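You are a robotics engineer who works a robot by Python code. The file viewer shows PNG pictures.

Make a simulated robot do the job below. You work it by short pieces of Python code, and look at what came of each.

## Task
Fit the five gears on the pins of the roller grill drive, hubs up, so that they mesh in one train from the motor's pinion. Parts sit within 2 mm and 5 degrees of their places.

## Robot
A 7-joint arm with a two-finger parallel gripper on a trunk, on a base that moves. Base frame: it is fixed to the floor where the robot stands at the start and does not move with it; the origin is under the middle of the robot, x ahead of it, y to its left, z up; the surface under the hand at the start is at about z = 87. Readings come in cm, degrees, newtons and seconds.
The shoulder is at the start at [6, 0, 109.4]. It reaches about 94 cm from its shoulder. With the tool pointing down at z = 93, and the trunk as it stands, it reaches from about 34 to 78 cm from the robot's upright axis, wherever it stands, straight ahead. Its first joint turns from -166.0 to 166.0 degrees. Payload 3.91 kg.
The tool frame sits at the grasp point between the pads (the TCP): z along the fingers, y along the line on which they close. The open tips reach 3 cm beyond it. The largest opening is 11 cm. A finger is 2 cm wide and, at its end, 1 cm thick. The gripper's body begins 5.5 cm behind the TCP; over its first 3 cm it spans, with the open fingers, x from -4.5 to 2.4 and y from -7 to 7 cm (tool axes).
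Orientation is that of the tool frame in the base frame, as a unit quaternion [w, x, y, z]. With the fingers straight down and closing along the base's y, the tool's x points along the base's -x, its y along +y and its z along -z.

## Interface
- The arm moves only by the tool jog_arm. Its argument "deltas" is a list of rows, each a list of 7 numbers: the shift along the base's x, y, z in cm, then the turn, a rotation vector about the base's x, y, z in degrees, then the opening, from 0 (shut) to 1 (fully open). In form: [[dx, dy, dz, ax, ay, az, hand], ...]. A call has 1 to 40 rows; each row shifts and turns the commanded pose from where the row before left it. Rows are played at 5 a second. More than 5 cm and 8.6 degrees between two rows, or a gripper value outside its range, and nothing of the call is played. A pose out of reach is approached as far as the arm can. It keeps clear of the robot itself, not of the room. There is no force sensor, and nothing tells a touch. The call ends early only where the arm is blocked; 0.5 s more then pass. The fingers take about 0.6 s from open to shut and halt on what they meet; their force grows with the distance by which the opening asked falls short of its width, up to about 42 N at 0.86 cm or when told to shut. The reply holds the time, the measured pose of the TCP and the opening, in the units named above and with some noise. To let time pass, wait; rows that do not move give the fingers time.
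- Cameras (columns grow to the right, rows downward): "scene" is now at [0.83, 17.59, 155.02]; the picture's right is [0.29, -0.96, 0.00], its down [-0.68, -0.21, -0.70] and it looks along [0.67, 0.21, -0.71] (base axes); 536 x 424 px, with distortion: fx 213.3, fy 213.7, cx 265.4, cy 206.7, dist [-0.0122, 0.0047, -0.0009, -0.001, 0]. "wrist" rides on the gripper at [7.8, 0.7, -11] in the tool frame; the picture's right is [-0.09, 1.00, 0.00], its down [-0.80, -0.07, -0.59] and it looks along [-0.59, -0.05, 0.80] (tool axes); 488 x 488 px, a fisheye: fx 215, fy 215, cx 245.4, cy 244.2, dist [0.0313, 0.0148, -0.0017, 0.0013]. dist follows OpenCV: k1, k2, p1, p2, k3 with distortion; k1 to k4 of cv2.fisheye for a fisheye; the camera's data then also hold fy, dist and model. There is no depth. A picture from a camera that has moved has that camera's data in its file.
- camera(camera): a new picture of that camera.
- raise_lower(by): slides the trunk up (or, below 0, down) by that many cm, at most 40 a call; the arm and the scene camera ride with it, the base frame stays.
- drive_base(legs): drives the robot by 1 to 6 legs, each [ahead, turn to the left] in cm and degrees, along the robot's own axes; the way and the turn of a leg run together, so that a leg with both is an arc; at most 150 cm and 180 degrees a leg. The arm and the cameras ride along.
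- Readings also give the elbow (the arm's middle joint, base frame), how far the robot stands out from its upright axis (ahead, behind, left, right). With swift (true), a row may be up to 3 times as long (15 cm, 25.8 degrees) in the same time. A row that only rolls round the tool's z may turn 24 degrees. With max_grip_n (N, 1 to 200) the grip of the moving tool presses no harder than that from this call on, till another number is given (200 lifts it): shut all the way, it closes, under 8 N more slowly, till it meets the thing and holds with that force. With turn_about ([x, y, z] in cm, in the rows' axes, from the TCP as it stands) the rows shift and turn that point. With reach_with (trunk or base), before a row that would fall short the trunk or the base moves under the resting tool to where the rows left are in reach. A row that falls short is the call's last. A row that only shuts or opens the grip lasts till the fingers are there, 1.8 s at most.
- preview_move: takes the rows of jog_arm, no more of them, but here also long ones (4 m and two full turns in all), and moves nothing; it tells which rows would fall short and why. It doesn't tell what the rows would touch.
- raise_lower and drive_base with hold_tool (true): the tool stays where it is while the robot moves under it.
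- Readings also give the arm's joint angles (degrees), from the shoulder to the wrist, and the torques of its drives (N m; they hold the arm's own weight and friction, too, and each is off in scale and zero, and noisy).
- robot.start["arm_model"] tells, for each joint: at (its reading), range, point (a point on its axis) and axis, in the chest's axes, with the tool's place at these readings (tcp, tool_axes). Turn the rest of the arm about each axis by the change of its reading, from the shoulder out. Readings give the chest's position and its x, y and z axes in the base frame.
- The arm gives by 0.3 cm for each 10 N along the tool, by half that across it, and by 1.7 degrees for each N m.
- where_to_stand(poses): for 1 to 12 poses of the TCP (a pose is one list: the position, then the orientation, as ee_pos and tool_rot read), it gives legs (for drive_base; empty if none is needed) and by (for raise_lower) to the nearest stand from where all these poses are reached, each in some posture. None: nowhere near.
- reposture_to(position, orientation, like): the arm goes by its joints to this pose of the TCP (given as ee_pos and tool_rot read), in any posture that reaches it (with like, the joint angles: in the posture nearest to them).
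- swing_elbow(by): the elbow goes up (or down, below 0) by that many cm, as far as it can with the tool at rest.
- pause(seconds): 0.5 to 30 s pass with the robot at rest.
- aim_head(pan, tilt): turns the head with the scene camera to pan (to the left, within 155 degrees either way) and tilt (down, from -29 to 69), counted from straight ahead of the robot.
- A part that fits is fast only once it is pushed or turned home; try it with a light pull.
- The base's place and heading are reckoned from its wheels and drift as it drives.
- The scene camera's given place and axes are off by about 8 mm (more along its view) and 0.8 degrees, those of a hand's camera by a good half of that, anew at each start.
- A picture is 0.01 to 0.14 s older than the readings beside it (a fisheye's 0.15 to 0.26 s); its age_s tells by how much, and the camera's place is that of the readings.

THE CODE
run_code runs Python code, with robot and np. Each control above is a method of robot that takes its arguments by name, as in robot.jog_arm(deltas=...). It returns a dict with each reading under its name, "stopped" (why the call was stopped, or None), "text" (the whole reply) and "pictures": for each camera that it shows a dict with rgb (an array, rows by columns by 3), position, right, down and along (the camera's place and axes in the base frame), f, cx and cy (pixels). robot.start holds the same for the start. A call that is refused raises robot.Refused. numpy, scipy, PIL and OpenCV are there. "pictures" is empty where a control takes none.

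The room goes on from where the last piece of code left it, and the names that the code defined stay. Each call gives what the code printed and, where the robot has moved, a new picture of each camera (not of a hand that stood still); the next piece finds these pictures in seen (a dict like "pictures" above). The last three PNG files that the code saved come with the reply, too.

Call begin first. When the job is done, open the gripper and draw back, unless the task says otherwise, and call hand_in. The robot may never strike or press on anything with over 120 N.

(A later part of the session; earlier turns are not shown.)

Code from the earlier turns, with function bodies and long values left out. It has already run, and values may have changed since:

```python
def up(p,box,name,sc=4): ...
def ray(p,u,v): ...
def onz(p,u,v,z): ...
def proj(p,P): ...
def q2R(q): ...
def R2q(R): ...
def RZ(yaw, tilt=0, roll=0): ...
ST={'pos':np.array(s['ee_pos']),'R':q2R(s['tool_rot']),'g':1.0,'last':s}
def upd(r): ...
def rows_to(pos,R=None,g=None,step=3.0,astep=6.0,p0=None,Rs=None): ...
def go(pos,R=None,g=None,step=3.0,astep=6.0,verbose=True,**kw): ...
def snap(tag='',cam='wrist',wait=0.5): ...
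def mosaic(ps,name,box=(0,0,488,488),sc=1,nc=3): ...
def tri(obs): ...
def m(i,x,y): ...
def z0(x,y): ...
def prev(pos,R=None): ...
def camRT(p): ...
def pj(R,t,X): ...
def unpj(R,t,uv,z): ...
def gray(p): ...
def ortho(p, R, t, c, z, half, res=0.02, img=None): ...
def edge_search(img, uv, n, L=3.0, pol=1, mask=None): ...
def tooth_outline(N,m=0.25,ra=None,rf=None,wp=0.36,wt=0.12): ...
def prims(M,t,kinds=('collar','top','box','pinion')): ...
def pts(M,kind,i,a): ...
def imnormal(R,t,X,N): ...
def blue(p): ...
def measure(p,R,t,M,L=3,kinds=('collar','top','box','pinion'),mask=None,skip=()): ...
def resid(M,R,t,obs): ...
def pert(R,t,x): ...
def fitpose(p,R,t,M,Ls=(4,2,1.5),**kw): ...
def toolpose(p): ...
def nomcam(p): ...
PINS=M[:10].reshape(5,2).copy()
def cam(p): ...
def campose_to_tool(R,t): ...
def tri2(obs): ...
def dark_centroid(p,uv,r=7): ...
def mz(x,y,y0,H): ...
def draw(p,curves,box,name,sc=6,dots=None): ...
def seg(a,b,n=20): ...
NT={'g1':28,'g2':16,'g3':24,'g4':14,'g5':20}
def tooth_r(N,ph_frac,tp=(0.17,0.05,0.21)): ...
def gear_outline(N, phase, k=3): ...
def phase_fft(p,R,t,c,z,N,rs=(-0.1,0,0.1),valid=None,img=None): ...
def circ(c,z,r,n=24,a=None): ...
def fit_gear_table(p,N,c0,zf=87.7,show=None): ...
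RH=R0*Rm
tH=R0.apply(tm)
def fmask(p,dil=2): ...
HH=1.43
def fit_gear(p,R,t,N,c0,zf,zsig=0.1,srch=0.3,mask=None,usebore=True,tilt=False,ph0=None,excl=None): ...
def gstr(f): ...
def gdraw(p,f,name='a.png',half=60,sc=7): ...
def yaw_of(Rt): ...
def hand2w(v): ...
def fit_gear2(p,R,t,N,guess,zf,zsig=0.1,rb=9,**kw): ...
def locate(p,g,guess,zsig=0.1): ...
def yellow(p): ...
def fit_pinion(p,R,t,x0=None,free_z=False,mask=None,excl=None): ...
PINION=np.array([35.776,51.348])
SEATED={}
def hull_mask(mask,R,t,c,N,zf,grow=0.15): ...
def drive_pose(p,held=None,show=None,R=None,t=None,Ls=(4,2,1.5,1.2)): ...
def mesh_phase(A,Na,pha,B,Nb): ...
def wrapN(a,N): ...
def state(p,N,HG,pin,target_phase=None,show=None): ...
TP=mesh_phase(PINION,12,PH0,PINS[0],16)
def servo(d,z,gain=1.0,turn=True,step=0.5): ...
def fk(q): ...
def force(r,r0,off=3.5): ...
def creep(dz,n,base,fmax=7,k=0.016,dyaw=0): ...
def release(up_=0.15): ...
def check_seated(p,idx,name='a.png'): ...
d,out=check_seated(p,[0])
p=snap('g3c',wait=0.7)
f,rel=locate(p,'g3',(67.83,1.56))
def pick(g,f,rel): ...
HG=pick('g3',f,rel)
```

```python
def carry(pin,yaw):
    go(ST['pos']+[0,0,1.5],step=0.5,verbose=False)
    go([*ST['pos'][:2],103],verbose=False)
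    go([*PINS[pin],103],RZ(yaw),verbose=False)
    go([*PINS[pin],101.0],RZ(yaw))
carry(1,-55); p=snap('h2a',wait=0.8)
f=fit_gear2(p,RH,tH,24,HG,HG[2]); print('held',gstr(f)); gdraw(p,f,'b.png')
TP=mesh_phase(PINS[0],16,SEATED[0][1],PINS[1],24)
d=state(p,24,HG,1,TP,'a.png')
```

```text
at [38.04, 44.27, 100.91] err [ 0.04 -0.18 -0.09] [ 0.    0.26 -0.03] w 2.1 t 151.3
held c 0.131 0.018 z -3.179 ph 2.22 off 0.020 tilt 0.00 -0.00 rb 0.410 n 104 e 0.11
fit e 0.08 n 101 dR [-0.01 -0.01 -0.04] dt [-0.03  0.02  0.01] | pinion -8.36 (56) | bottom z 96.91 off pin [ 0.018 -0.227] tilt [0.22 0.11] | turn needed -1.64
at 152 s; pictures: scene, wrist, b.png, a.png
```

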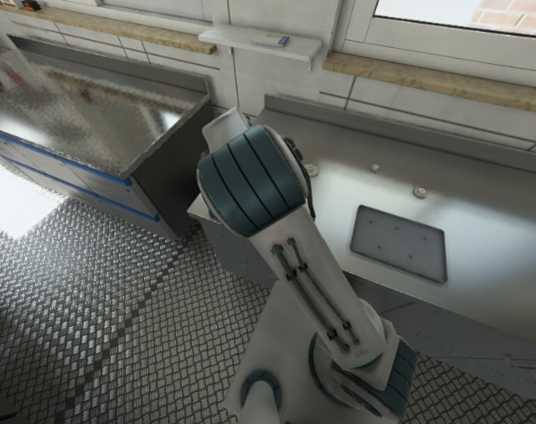

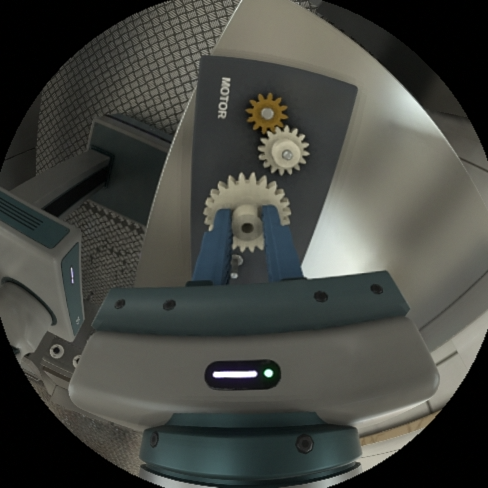

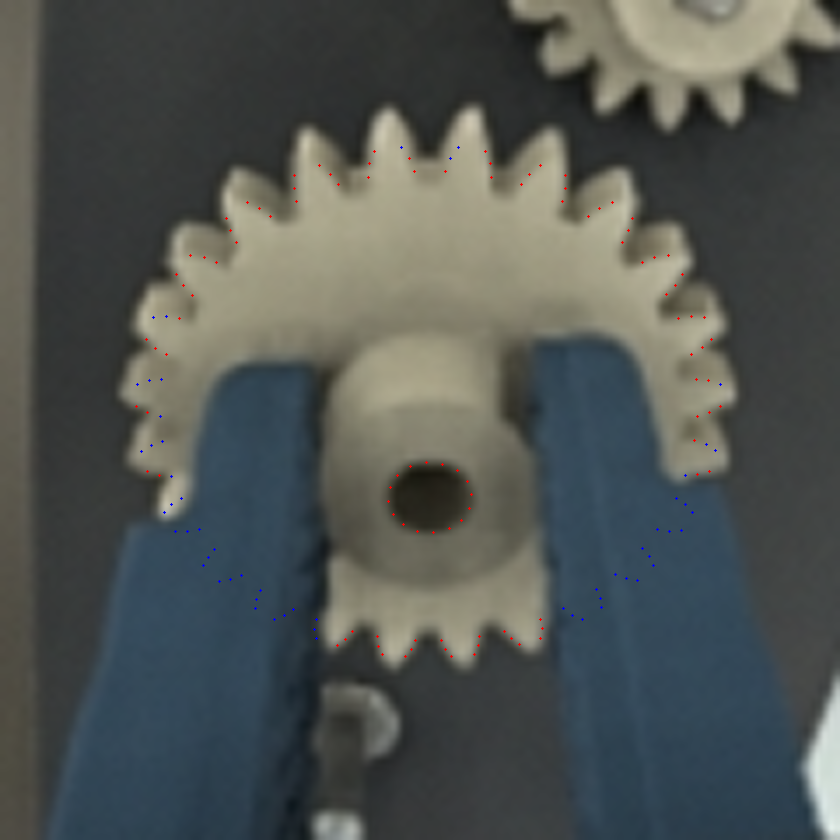

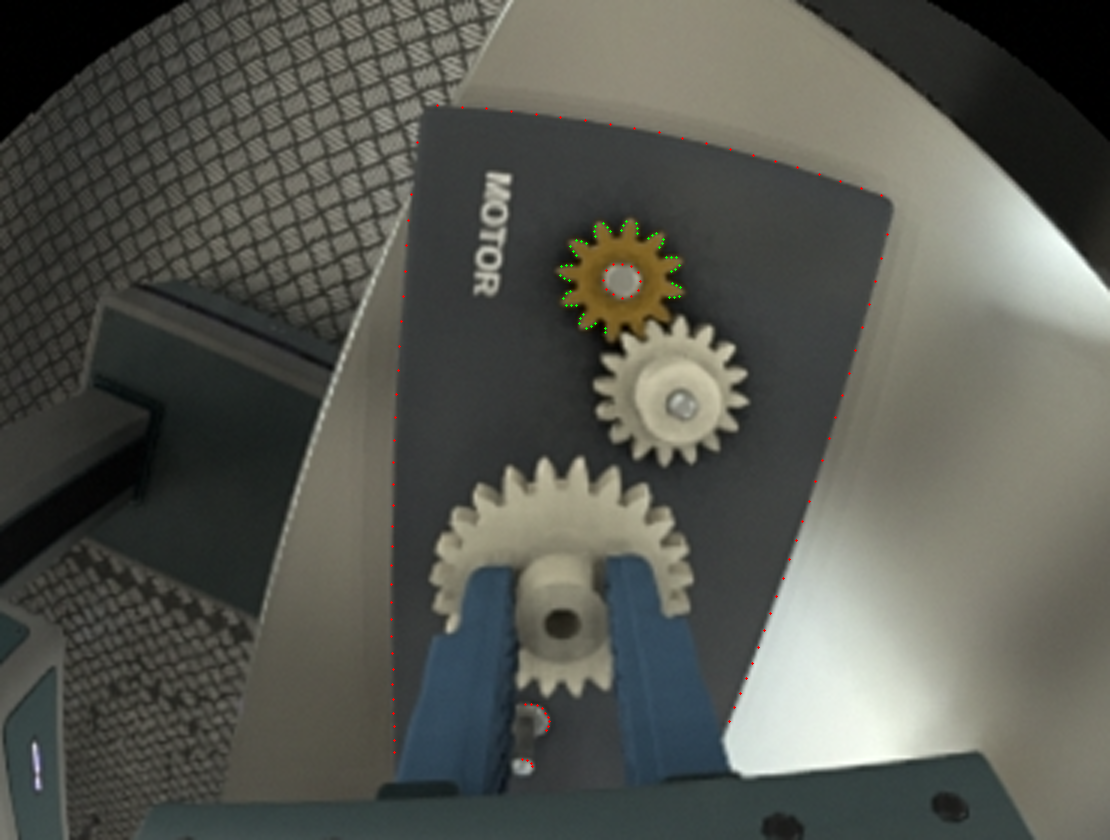

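```python
HG=0.7*f['x']+0.3*HG; HG[5:7]=0
def neighbour(p,d,i,N,HG):
    mask=hull_mask(fmask(p),RH,tH,HG[:2],N,HG[2],0.2); n=SEATED[i][0]
    def excl(X):
        c,m_=(PINION,12) if i==0 else (PINS[i-1],SEATED[i-1][0])
        return np.linalg.norm(X[:,:2]-c,axis=1)<m_*0.125+0.4
    f=fit_gear(p,d['R'],d['t'],n,PINS[i],93.2,zsig=0.05,usebore=False,ph0=SEATED[i][1],excl=excl,mask=mask)
    print('neighbour',gstr(f),'off',(f['x'][:2]-PINS[i]).round(3)); return f
fn=neighbour(p,d,0,24,HG)
def align(N,pin,TP,d):
    for k,z in enumerate([95.9,95.45,95.3,95.3,95.3]):
        servo(d,z,gain=1.0 if k==0 else 0.8,turn=abs(d['dph'])>0.3); p=snap('al',wait=0.7); d=state(p,N,HG,pin,TP)
        if k>=1 and np.linalg.norm(d['err'])<0.04: break
    return p,d
d=state(p,24,HG,1,TP)
p,d=align(24,1,TP,d); BASE=p['rd0']
```

```text
neighbour c 38.696 49.406 z 93.205 ph 4.08 off 0.023 tilt -0.00 -0.00 rb 0.410 n 79 e 0.10 off [-0.041 -0.018]
fit e 0.08 n 101 dR [-0.01 -0.01 -0.04] dt [-0.03  0.02  0.01] | pinion -8.36 (56) | bottom z 96.95 off pin [ 0.005 -0.205] tilt [0.22 0.11] | turn needed -1.68
at [37.97, 44.77, 99.98] err [-0.03  0.11  0.03] [ 0.05  0.1  -0.03] w 2.1 t 153.0
fit e 0.10 n 98 dR [-0.05  0.   -0.05] dt [ 0.03 -0.05 -0.05] | pinion -8.33 (55) | bottom z 95.87 off pin [0.    0.129] tilt [0.25 0.15] | turn needed 0.03
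at [37.93, 44.62, 99.46] err [-0.07  0.06 -0.07] [-0.09  0.31 -0.03] w 2.1 t 154.2
fit e 0.10 n 100 dR [-0.04 -0.02 -0.06] dt [-0.01 -0.02  0.01] | pinion -8.22 (55) | bottom z 95.50 off pin [-0.012 -0.01 ] tilt [0.28 0.14] | turn needed 0.05
at 155 s; pictures: scene, wrist
```

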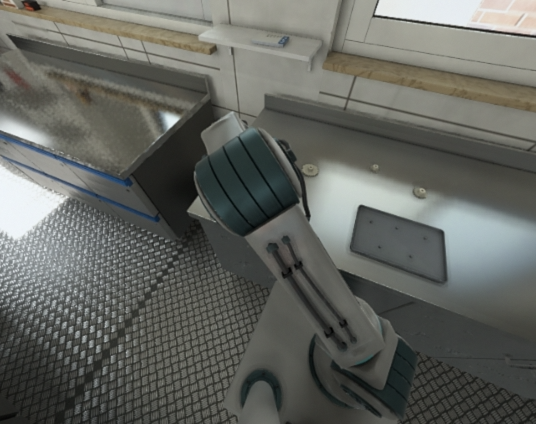

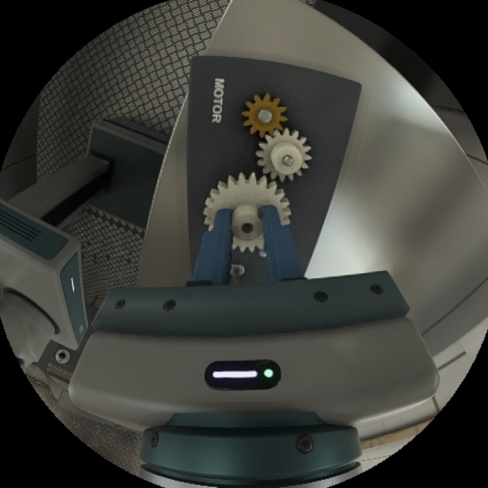

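```python
ok=creep(0.25,8,BASE,fmax=5,k=0.012)
p=snap('h2b',wait=0.5); d=state(p,24,HG,1,TP)
f=fit_gear2(p,RH,tH,24,HG,HG[2]); print(gstr(f)); up(p,(190,115,330,255),'a.png',7)
```

```text
cmd z 99.28 read [37.95, 44.58, 99.3] F [ 0.1 -0.  -0.4] tz 0.00
cmd z 99.03 read [37.92, 44.66, 99.05] F [ 0.1  0.1 -0.6] tz 0.00
cmd z 98.78 read [37.84, 44.57, 98.8] F [ 0.3 -0.8  0.8] tz -0.02
cmd z 98.53 read [37.91, 44.44, 98.74] F [ 1.1 -3.2  4.2] tz 0.00
cmd z 98.28 read [38.1, 44.56, 98.24] F [ 1.1 -2.1 -1.4] tz 0.00
cmd z 98.03 read [38.09, 44.48, 98.05] F [ 0.8 -1.6  0.5] tz -0.01
cmd z 97.78 read [38.05, 44.51, 97.98] F [ 1.3 -2.9  0.6] tz -0.01
cmd z 97.53 read [38.01, 44.48, 97.57] F [ 0.6 -1.3  0. ] tz 0.00
fit e 0.08 n 93 dR [-0.01 -0.03 -0.03] dt [ 0.04 -0.01  0.06] | pinion -8.47 (56) | bottom z 93.65 off pin [ 0.059 -0.108] tilt [0.3  0.23] | turn needed 0.01
c 0.091 0.018 z -3.104 ph 2.23 off 0.018 tilt 0.00 0.00 rb 0.393 n 110 e 0.13
at 165 s; pictures: scene, wrist, a.png
```

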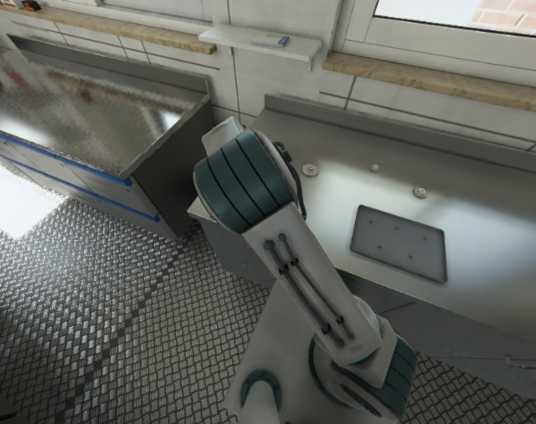

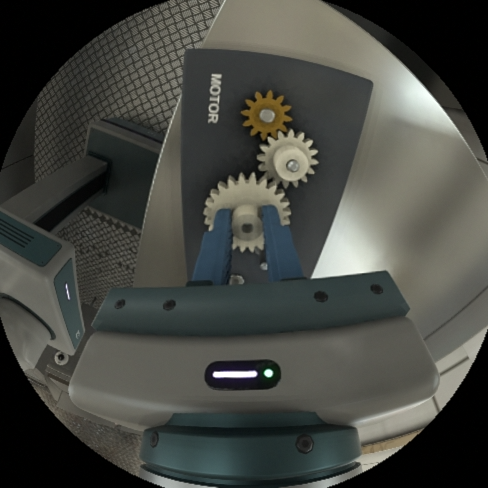

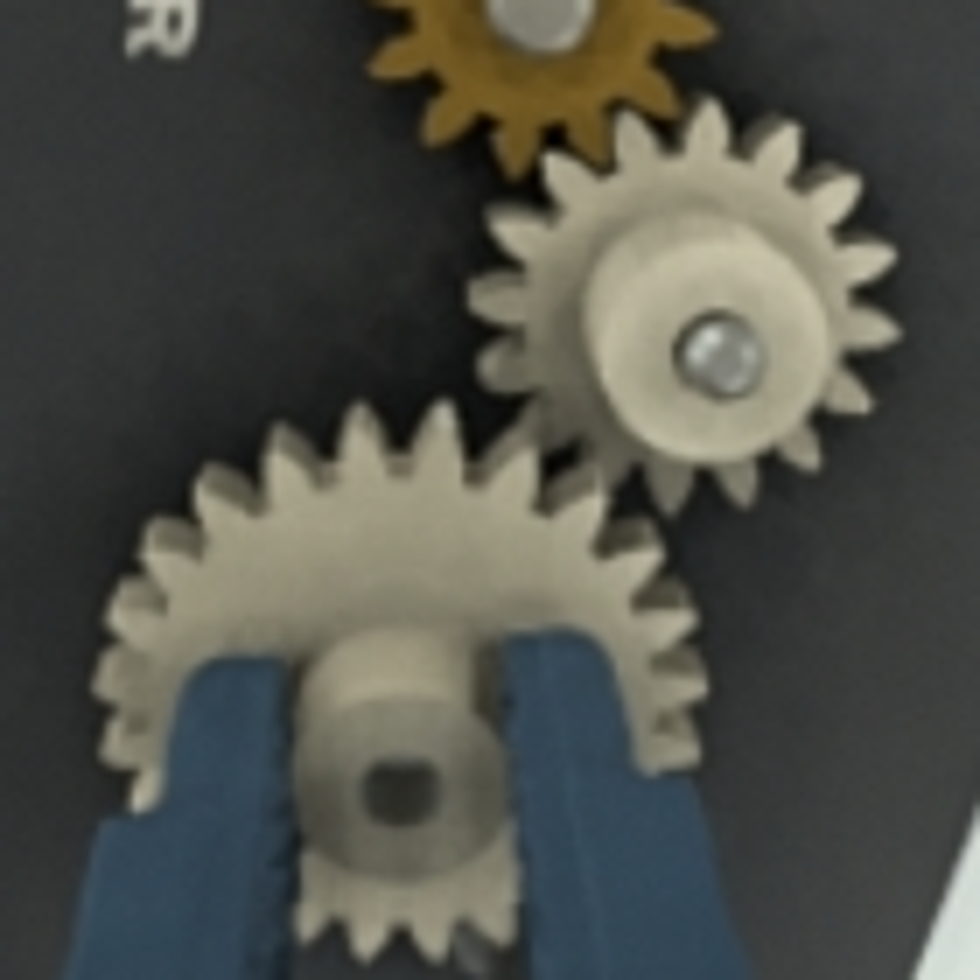

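```python
ok=creep(0.2,8,BASE,fmax=4.5,k=0.012)
p=snap('h2c',wait=0.5); d=state(p,24,HG,1,TP)
f=fit_gear2(p,RH,tH,24,HG,HG[2]); print(gstr(f)); up(p,(190,115,330,255),'a.png',7)
```

```text
cmd z 97.33 read [37.99, 44.56, 97.39] F [ 0.  -0.7 -0.2] tz -0.01
cmd z 97.13 read [37.98, 44.61, 97.3] F [ 0.8 -3.   0.6] tz -0.01
cmd z 96.93 read [38.0, 44.36, 96.98] F [ 0.6 -1.5 -0.1] tz -0.01
cmd z 96.73 read [37.98, 44.49, 96.89] F [ 0.1 -0.9 -0.2] tz -0.02
cmd z 96.53 read [38.1, 44.48, 96.53] F [ 0.1 -0.8 -0.2] tz -0.01
cmd z 96.33 read [38.1, 44.54, 96.44] F [ 0.   0.  -0.5] tz -0.02
cmd z 96.13 read [37.97, 44.52, 96.18] F [ 0.3 -0.6 -0. ] tz -0.01
cmd z 95.93 read [37.95, 44.51, 96.14] F [1.3 0.1 2.9] tz 0.02
fit e 0.09 n 83 dR [-0.06 -0.02 -0.08] dt [ 0.09 -0.08  0.03] | pinion -8.25 (55) | bottom z 92.18 off pin [ 0.027 -0.127] tilt [0.13 0.1 ] | turn needed 0.06
c 0.103 0.017 z -3.123 ph 2.26 off 0.018 tilt 0.00 -0.00 rb 0.371 n 96 e 0.13
at 175 s; pictures: scene, wrist, a.png
```

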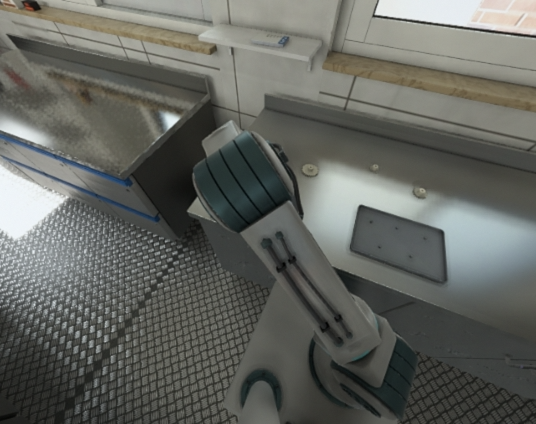

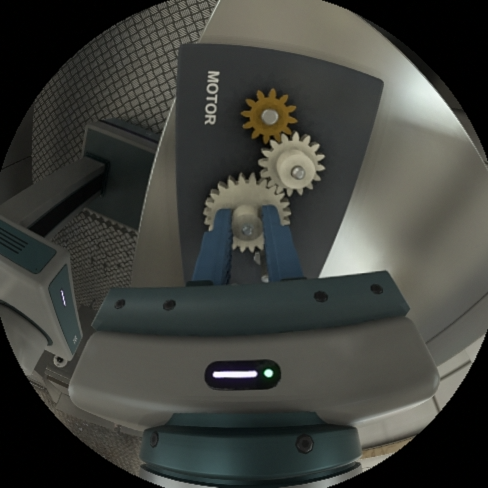

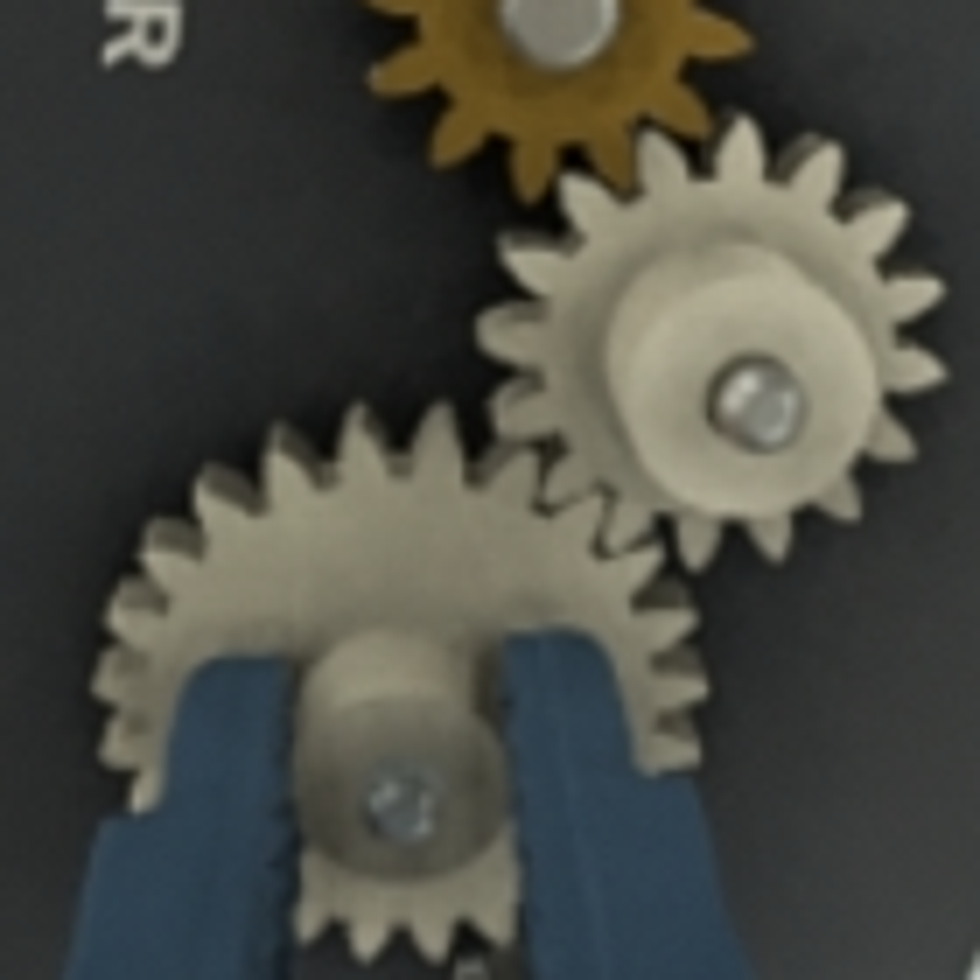

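```python
release(0.1)
SEATED[1]=(24,TP)
go([PINS[1][0]+7,PINS[1][1]+1.5,101],RZ(15),g=1.0); p=snap('s2',wait=0.7)
d,out=check_seated(p,[0,1])
```

```text
w 3.2
at [38.04, 44.47, 98.64] err [-0.04  0.15  0.11] [ 0.    0.   -0.03] w 3.2 t 177.7
at [37.93, 44.32, 101.25] err [-0.15 -0.    0.22] [ 0.    0.   -0.03] w 6.6 t 178.6
at [44.9, 46.15, 101.13] err [-0.1   0.2   0.13] [-0.26  0.2   0.4 ] w 11.0 t 181.4
pose e 0.14 n 201 [-0.   -0.09  0.01] pinion -8.36
pin 1 c 38.700 49.390 z 93.255 ph 4.28 off 0.010 tilt 0.00 0.00 rb 0.410 n 66 e 0.06 off [-0.037 -0.034] dphase -0.05
pin 2 c 37.978 44.451 z 92.950 ph 5.66 off 0.031 tilt -0.00 -0.00 rb 0.410 n 129 e 0.05 off [-0.024 -0.003] dphase 0.06
at 182 s; pictures: scene, wrist, a.png
```

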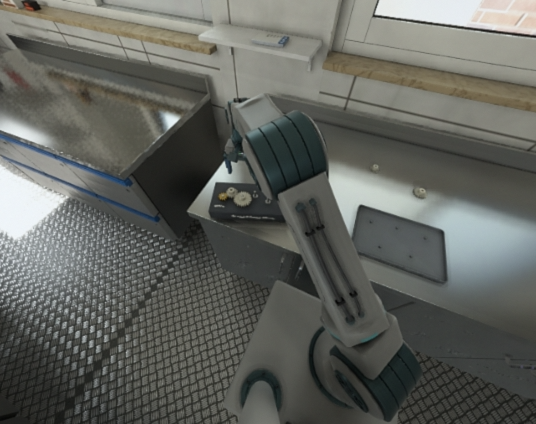

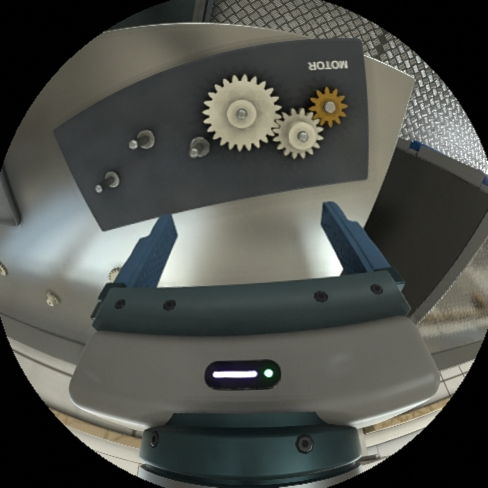

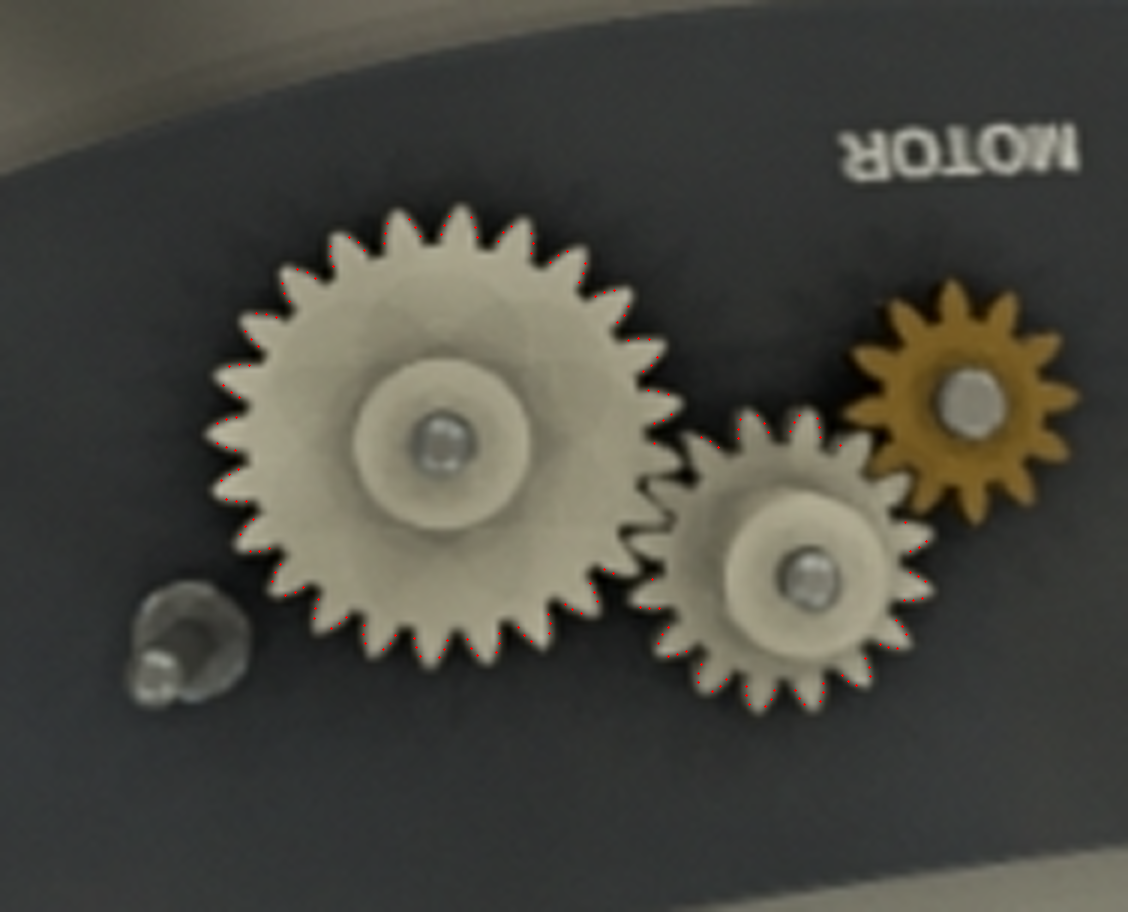

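```python
for i in out: SEATED[i]=(SEATED[i][0],out[i]['x'][3])
go([52,36,103],RZ(10),g=0.45)
go([74,2.3,100],RZ(0,8))
for tl in(6,8,10): print(tl,prev([80.0,2.3,90.8],RZ(0,tl)))
go([79.6,2.26,94],RZ(0,10)); p=snap('g4c',wait=0.7)
f,rel=locate(p,'g4',(80.4,2.26)); gdraw(p,f); print(p['rd0']['joint angles'])
```

```text
at [51.85, 36.11, 103.28] err [-0.15  0.11  0.28] [-0.02  0.23 -0.02] w 6.77 t 183.5
at [73.88, 2.45, 100.24] err [-0.12  0.15  0.24] [0.   0.32 0.  ] w 4.99 t 186.9
6 every row is in reach
8 every row is in reach
10 every row is in reach
at [79.26, 2.26, 94.05] err [-0.34  0.    0.05] [0.   0.36 0.  ] w 4.99 t 187.9
g4 c 80.523 2.292 z 87.591 ph -10.90 off 0.003 tilt -0.00 -0.00 rb 0.400 n 58 e 0.11 | in hand frame [ 0.15 -0.08 -6.57]
[-9.8, 64.9, -21.0, 46.8, 21.4, 61.2, -6.9]
at 189 s; pictures: scene, wrist, a.png
```

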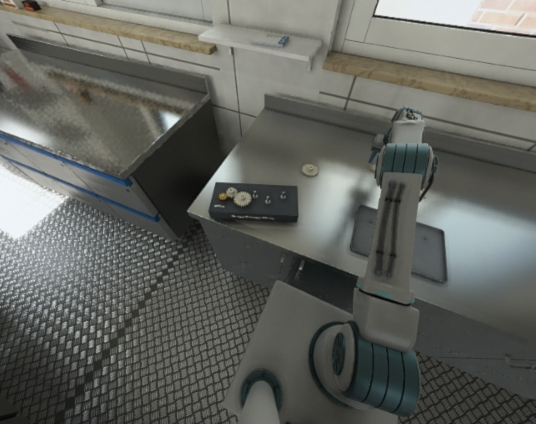

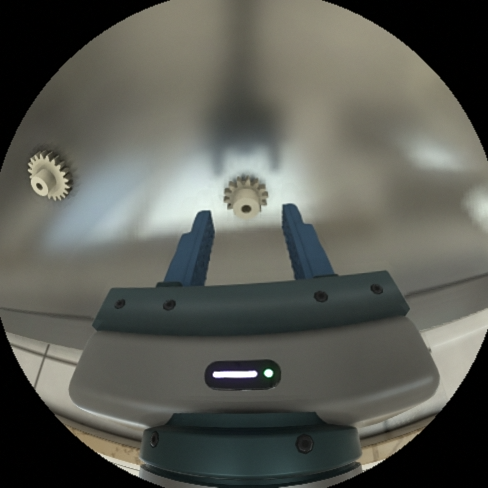

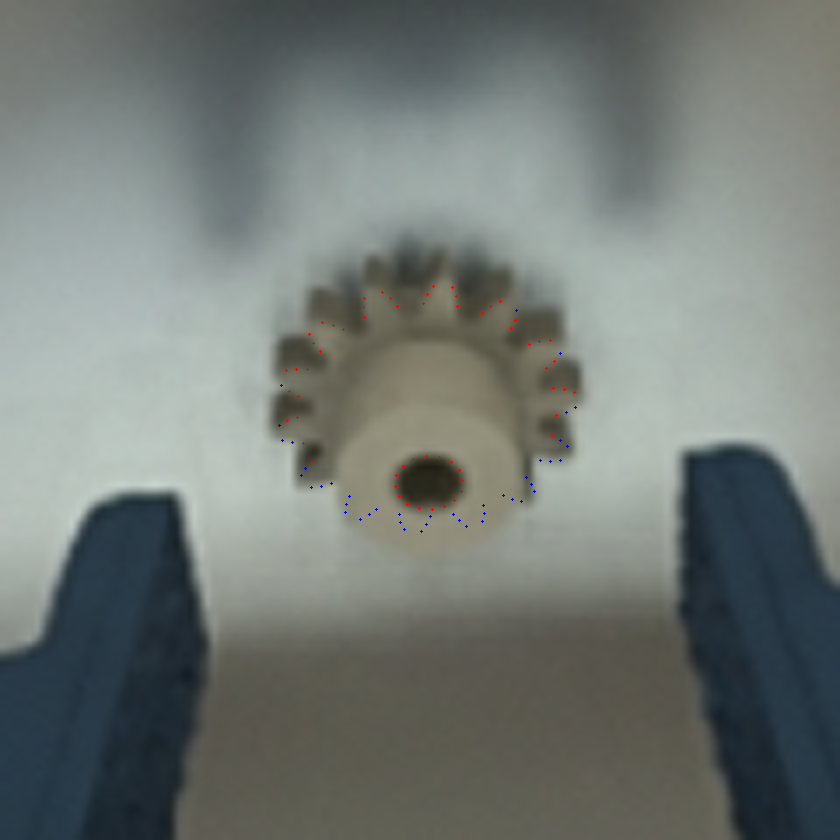

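```python
go([80.3,2.28,92.5],RZ(0,6),g=0.38,step=0.8); p=snap('g4d',wait=0.7)
f,rel=locate(p,'g4',(80.45,2.29),zsig=0.04)
go(ST['pos']+hand2w([rel[0]+0.05,rel[1],rel[2]+3.15]),step=0.5); p=snap('g4e',wait=0.7)
f,rel=locate(p,'g4',f['x'],zsig=0.04); gdraw(p,f); print(p['rd0']['joint angles'],p['rd0']['joint torques'])
```

```text
at [80.14, 2.4, 92.6] err [-0.16  0.12  0.1 ] [-0.12  0.04  0.11] w 4.21 t 189.8
g4 c 80.498 2.242 z 87.697 ph -11.12 off 0.005 tilt -0.00 -0.00 rb 0.402 n 56 e 0.11 | in hand frame [-0.15 -0.07 -4.96]
at [80.29, 2.26, 90.88] err [-0.1   0.05  0.19] [-0.12  0.04  0.11] w 4.21 t 191.7
g4 c 80.545 2.211 z 87.704 ph 14.45 off 0.005 tilt -0.00 -0.00 rb 0.409 n 45 e 0.11 | in hand frame [-0.07 -0.08 -3.13]
[-7.2, 74.1, -20.7, 32.1, 20.9, 69.9, -4.1] [0.23, -31.02, -1.05, -6.93, 0.04, -0.11, -0.01]
at 192 s; pictures: scene, wrist, a.png
```

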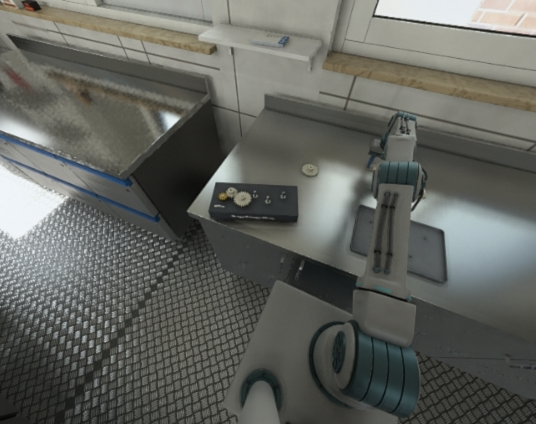

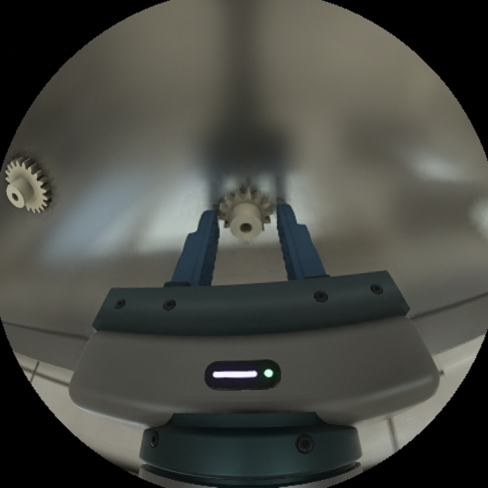

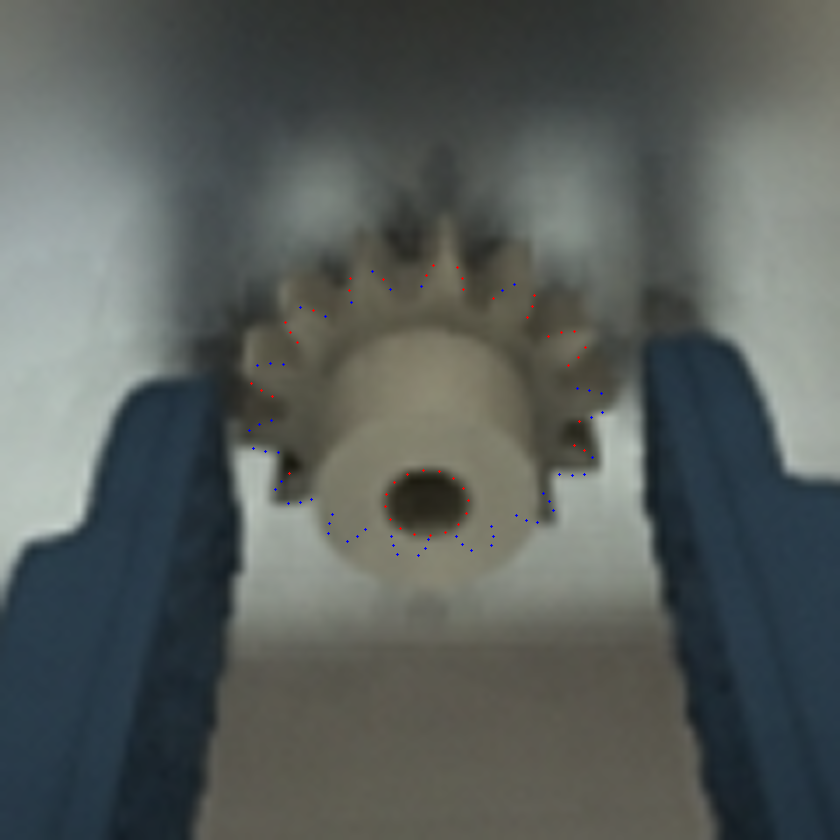

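```python
go(ST['pos']+[0,-0.07,0],verbose=False)
upd(robot.jog_arm(deltas=[[0,0,0,0,0,0,0.0]],max_grip_n=28)); ST['g']=0.0
r=upd(robot.pause(seconds=0.7)); print(r['gripper_width'],r['ee_pos']); zpick=r['ee_pos'][2]
go(ST['pos']+[0,0,1.0],step=0.4); go(ST['pos']+[-1,0,2.5])
go([65,10,94.2],RZ(0,6)); go([65,10,zpick+0.7],step=0.7); p=snap('g4f',wait=0.7); B0=p['rd0']
creep(0.2,6,B0,fmax=2.5,k=0.0)
p=snap('g4g'); up(p,(190,150,310,270),'a.png',7)
```

```text
2.04 [80.34, 2.26, 90.95]
at [80.38, 2.32, 91.74] err [-0.01  0.18  0.05] [-0.12  0.04  0.11] w 2.04 t 195.5
at [79.22, 2.3, 94.13] err [-0.17  0.16 -0.06] [-0.11  0.27 -0.01] w 2.04 t 196.2
at [64.88, 10.28, 94.37] err [-0.12  0.28  0.17] [-0.01  0.04  0.11] w 2.04 t 197.9
at [65.02, 10.12, 91.73] err [0.02 0.12 0.08] [-0.01  0.04  0.11] w 2.04 t 199.1
cmd z 91.45 read [64.89, 10.06, 91.68] F [ 0.   0.1 -0.2] tz -0.03
cmd z 91.25 read [64.91, 10.18, 91.34] F [-0.1  0.   0.1] tz -0.03
cmd z 91.05 read [64.94, 10.22, 91.28] F [ 0.1  0.2 -0.5] tz -0.01
cmd z 90.85 read [65.03, 10.22, 91.02] F [ 0.1  0.2 -0.3] tz -0.03
cmd z 90.65 read [64.89, 10.12, 90.88] F [-0.2  0.9  2.6] tz -0.01
stop on force
at 206 s; pictures: scene, wrist, a.png
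```

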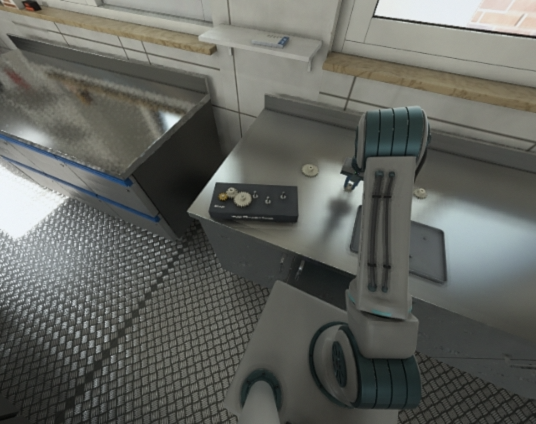

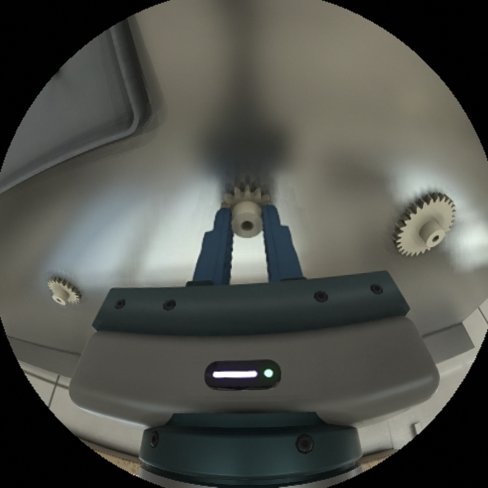

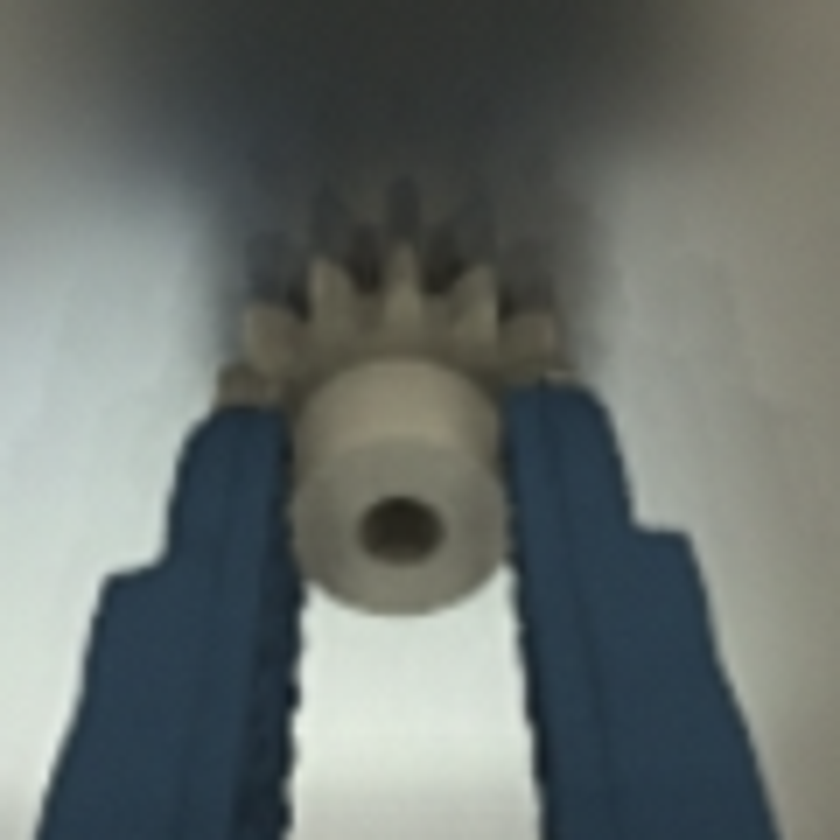

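```python
release(0.1)
go([68.5,10.1,94],RZ(0),g=0.5); p=snap('g4h',wait=0.7)
f,rel=locate(p,'g4',(65.1,10.1),zsig=0.04); gdraw(p,f,'c.png')
HG=pick('g4',f,rel) if f['e']<0.2 and f['n']>50 else None
```

```text
w 3.15
at [64.98, 10.1, 93.42] err [-0.02  0.1   0.17] [-0.01 -0.07  0.11] w 3.15 t 208.8
at [64.8, 10.07, 96.0] err [-0.2   0.07  0.25] [-0.01  0.04  0.11] w 6.58 t 209.7
at [68.24, 10.31, 94.13] err [-0.26  0.21  0.13] [0.   0.   0.23] w 5.48 t 210.5
g4 c 64.858 10.286 z 87.741 ph -5.69 off 0.016 tilt 0.00 0.00 rb 0.415 n 86 e 0.18 | in hand frame [-3.45  0.04 -6.31]
at [64.92, 10.3, 92.72] err [-0.13  0.16  0.03] [0.   0.   0.23] w 4.15 t 212.4
g4 c 64.967 10.250 z 87.686 ph -5.67 off -0.002 tilt -0.00 -0.00 rb 0.410 n 57 e 0.15 | in hand frame [ 0.08 -0.02 -5.03]
at [65.11, 10.23, 90.96] err [-0.02  0.11  0.18] [0.   0.   0.23] w 4.15 t 214.2
g4 c 65.052 10.268 z 87.731 ph -5.76 off 0.007 tilt -0.00 -0.00 rb 0.411 n 52 e 0.09 | in hand frame [-0.03  0.01 -3.25]
width 2.06
held c 0.025 0.019 z -3.189 ph -5.69 off 0.012 tilt -0.00 -0.00 rb 0.413 n 28 e 0.15
at 217 s; pictures: scene, wrist, c.png, b.png, a.png
```

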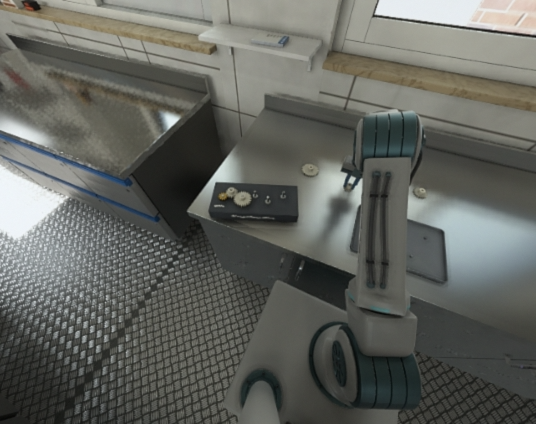

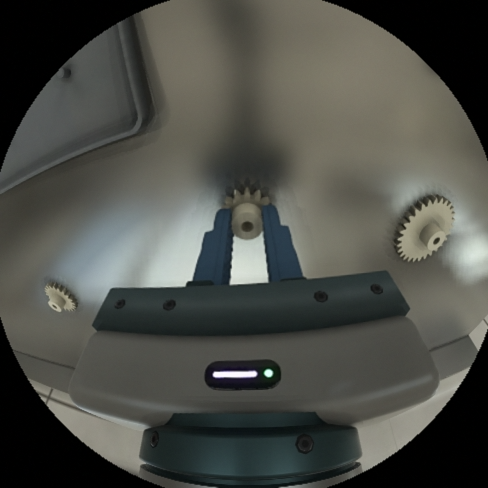

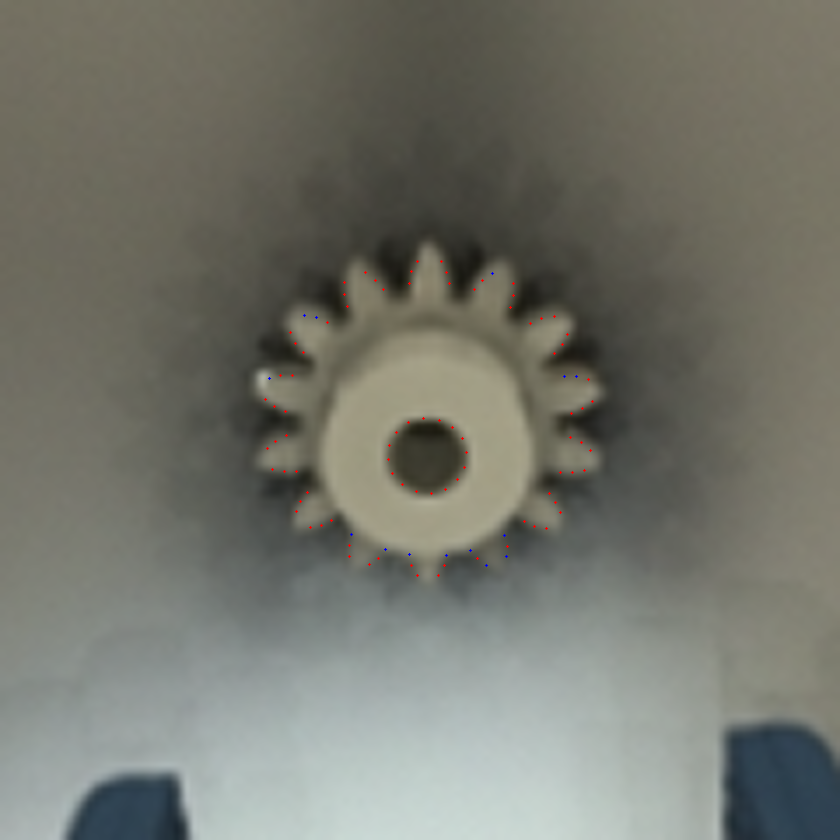

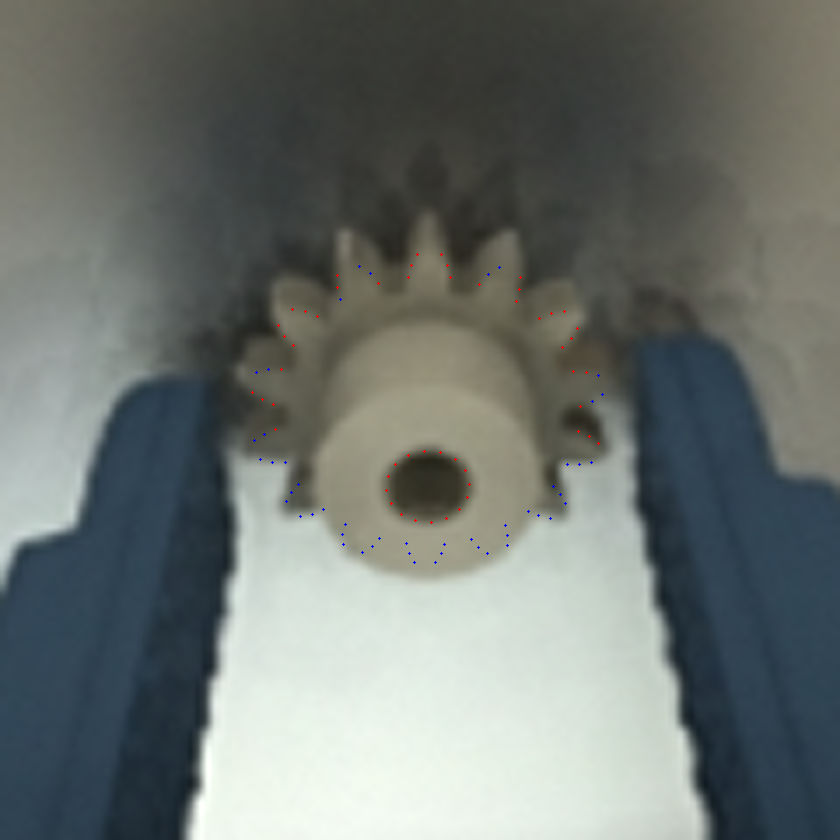

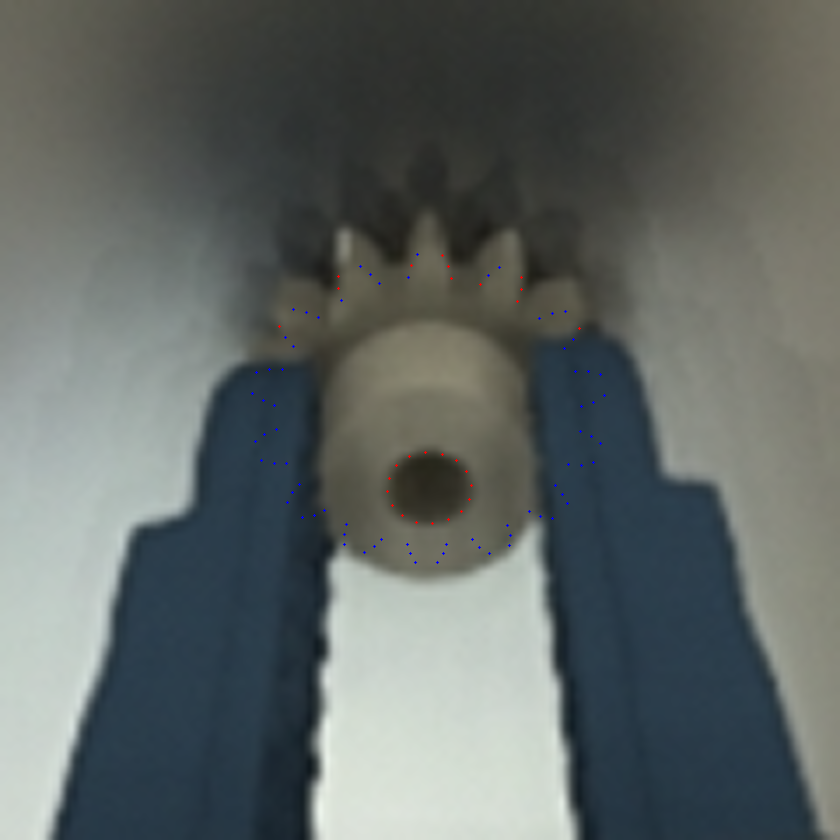

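```python
def bias(HG,dz):
    H=HG.copy(); c=H[:3]+[0,0,HH*0.5]; v=tH-c; H[:3]+=v*dz/v[2]; H[5:7]=0; return H
carry(2,-43); p=snap('h3a',wait=0.8)
f=fit_gear2(p,RH,tH,14,HG,HG[2]); print('held',gstr(f)); gdraw(p,f,'b.png')
HG0=HG.copy(); HG=0.5*(HG0+f['x']); HG=bias(HG,0.09); print(HG.round(3))
TP=mesh_phase(PINS[1],24,SEATED[1][1],PINS[2],14)
d=state(p,14,HG,2,TP,'a.png'); fn=neighbour(p,d,1,14,HG); print(np.degrees(SEATED[1][1]))
```

```text
at [41.48, 41.28, 101.25] err [0.   0.1  0.25] [-0.15 -0.06  0.18] w 2.06 t 223.1
held c -0.149 0.033 z -2.904 ph -0.22 off 0.138 tilt 0.00 0.00 rb 0.403 n 30 e 0.10
[-0.115  0.03  -2.957 -0.052  0.075  0.     0.     0.408]
fit e 0.09 n 107 dR [ 0.    0.02 -0.07] dt [-0.02 -0.06  0.04] | pinion -8.27 (56) | bottom z 97.48 off pin [-0.159  0.201] tilt [0.04 0.12] | turn needed 8.41
neighbour c 37.961 44.452 z 93.154 ph 5.70 off 0.027 tilt -0.00 0.00 rb 0.410 n 129 e 0.08 off [-0.041 -0.002]
5.656423118770536
at 224 s; pictures: scene, wrist, b.png, a.png
```

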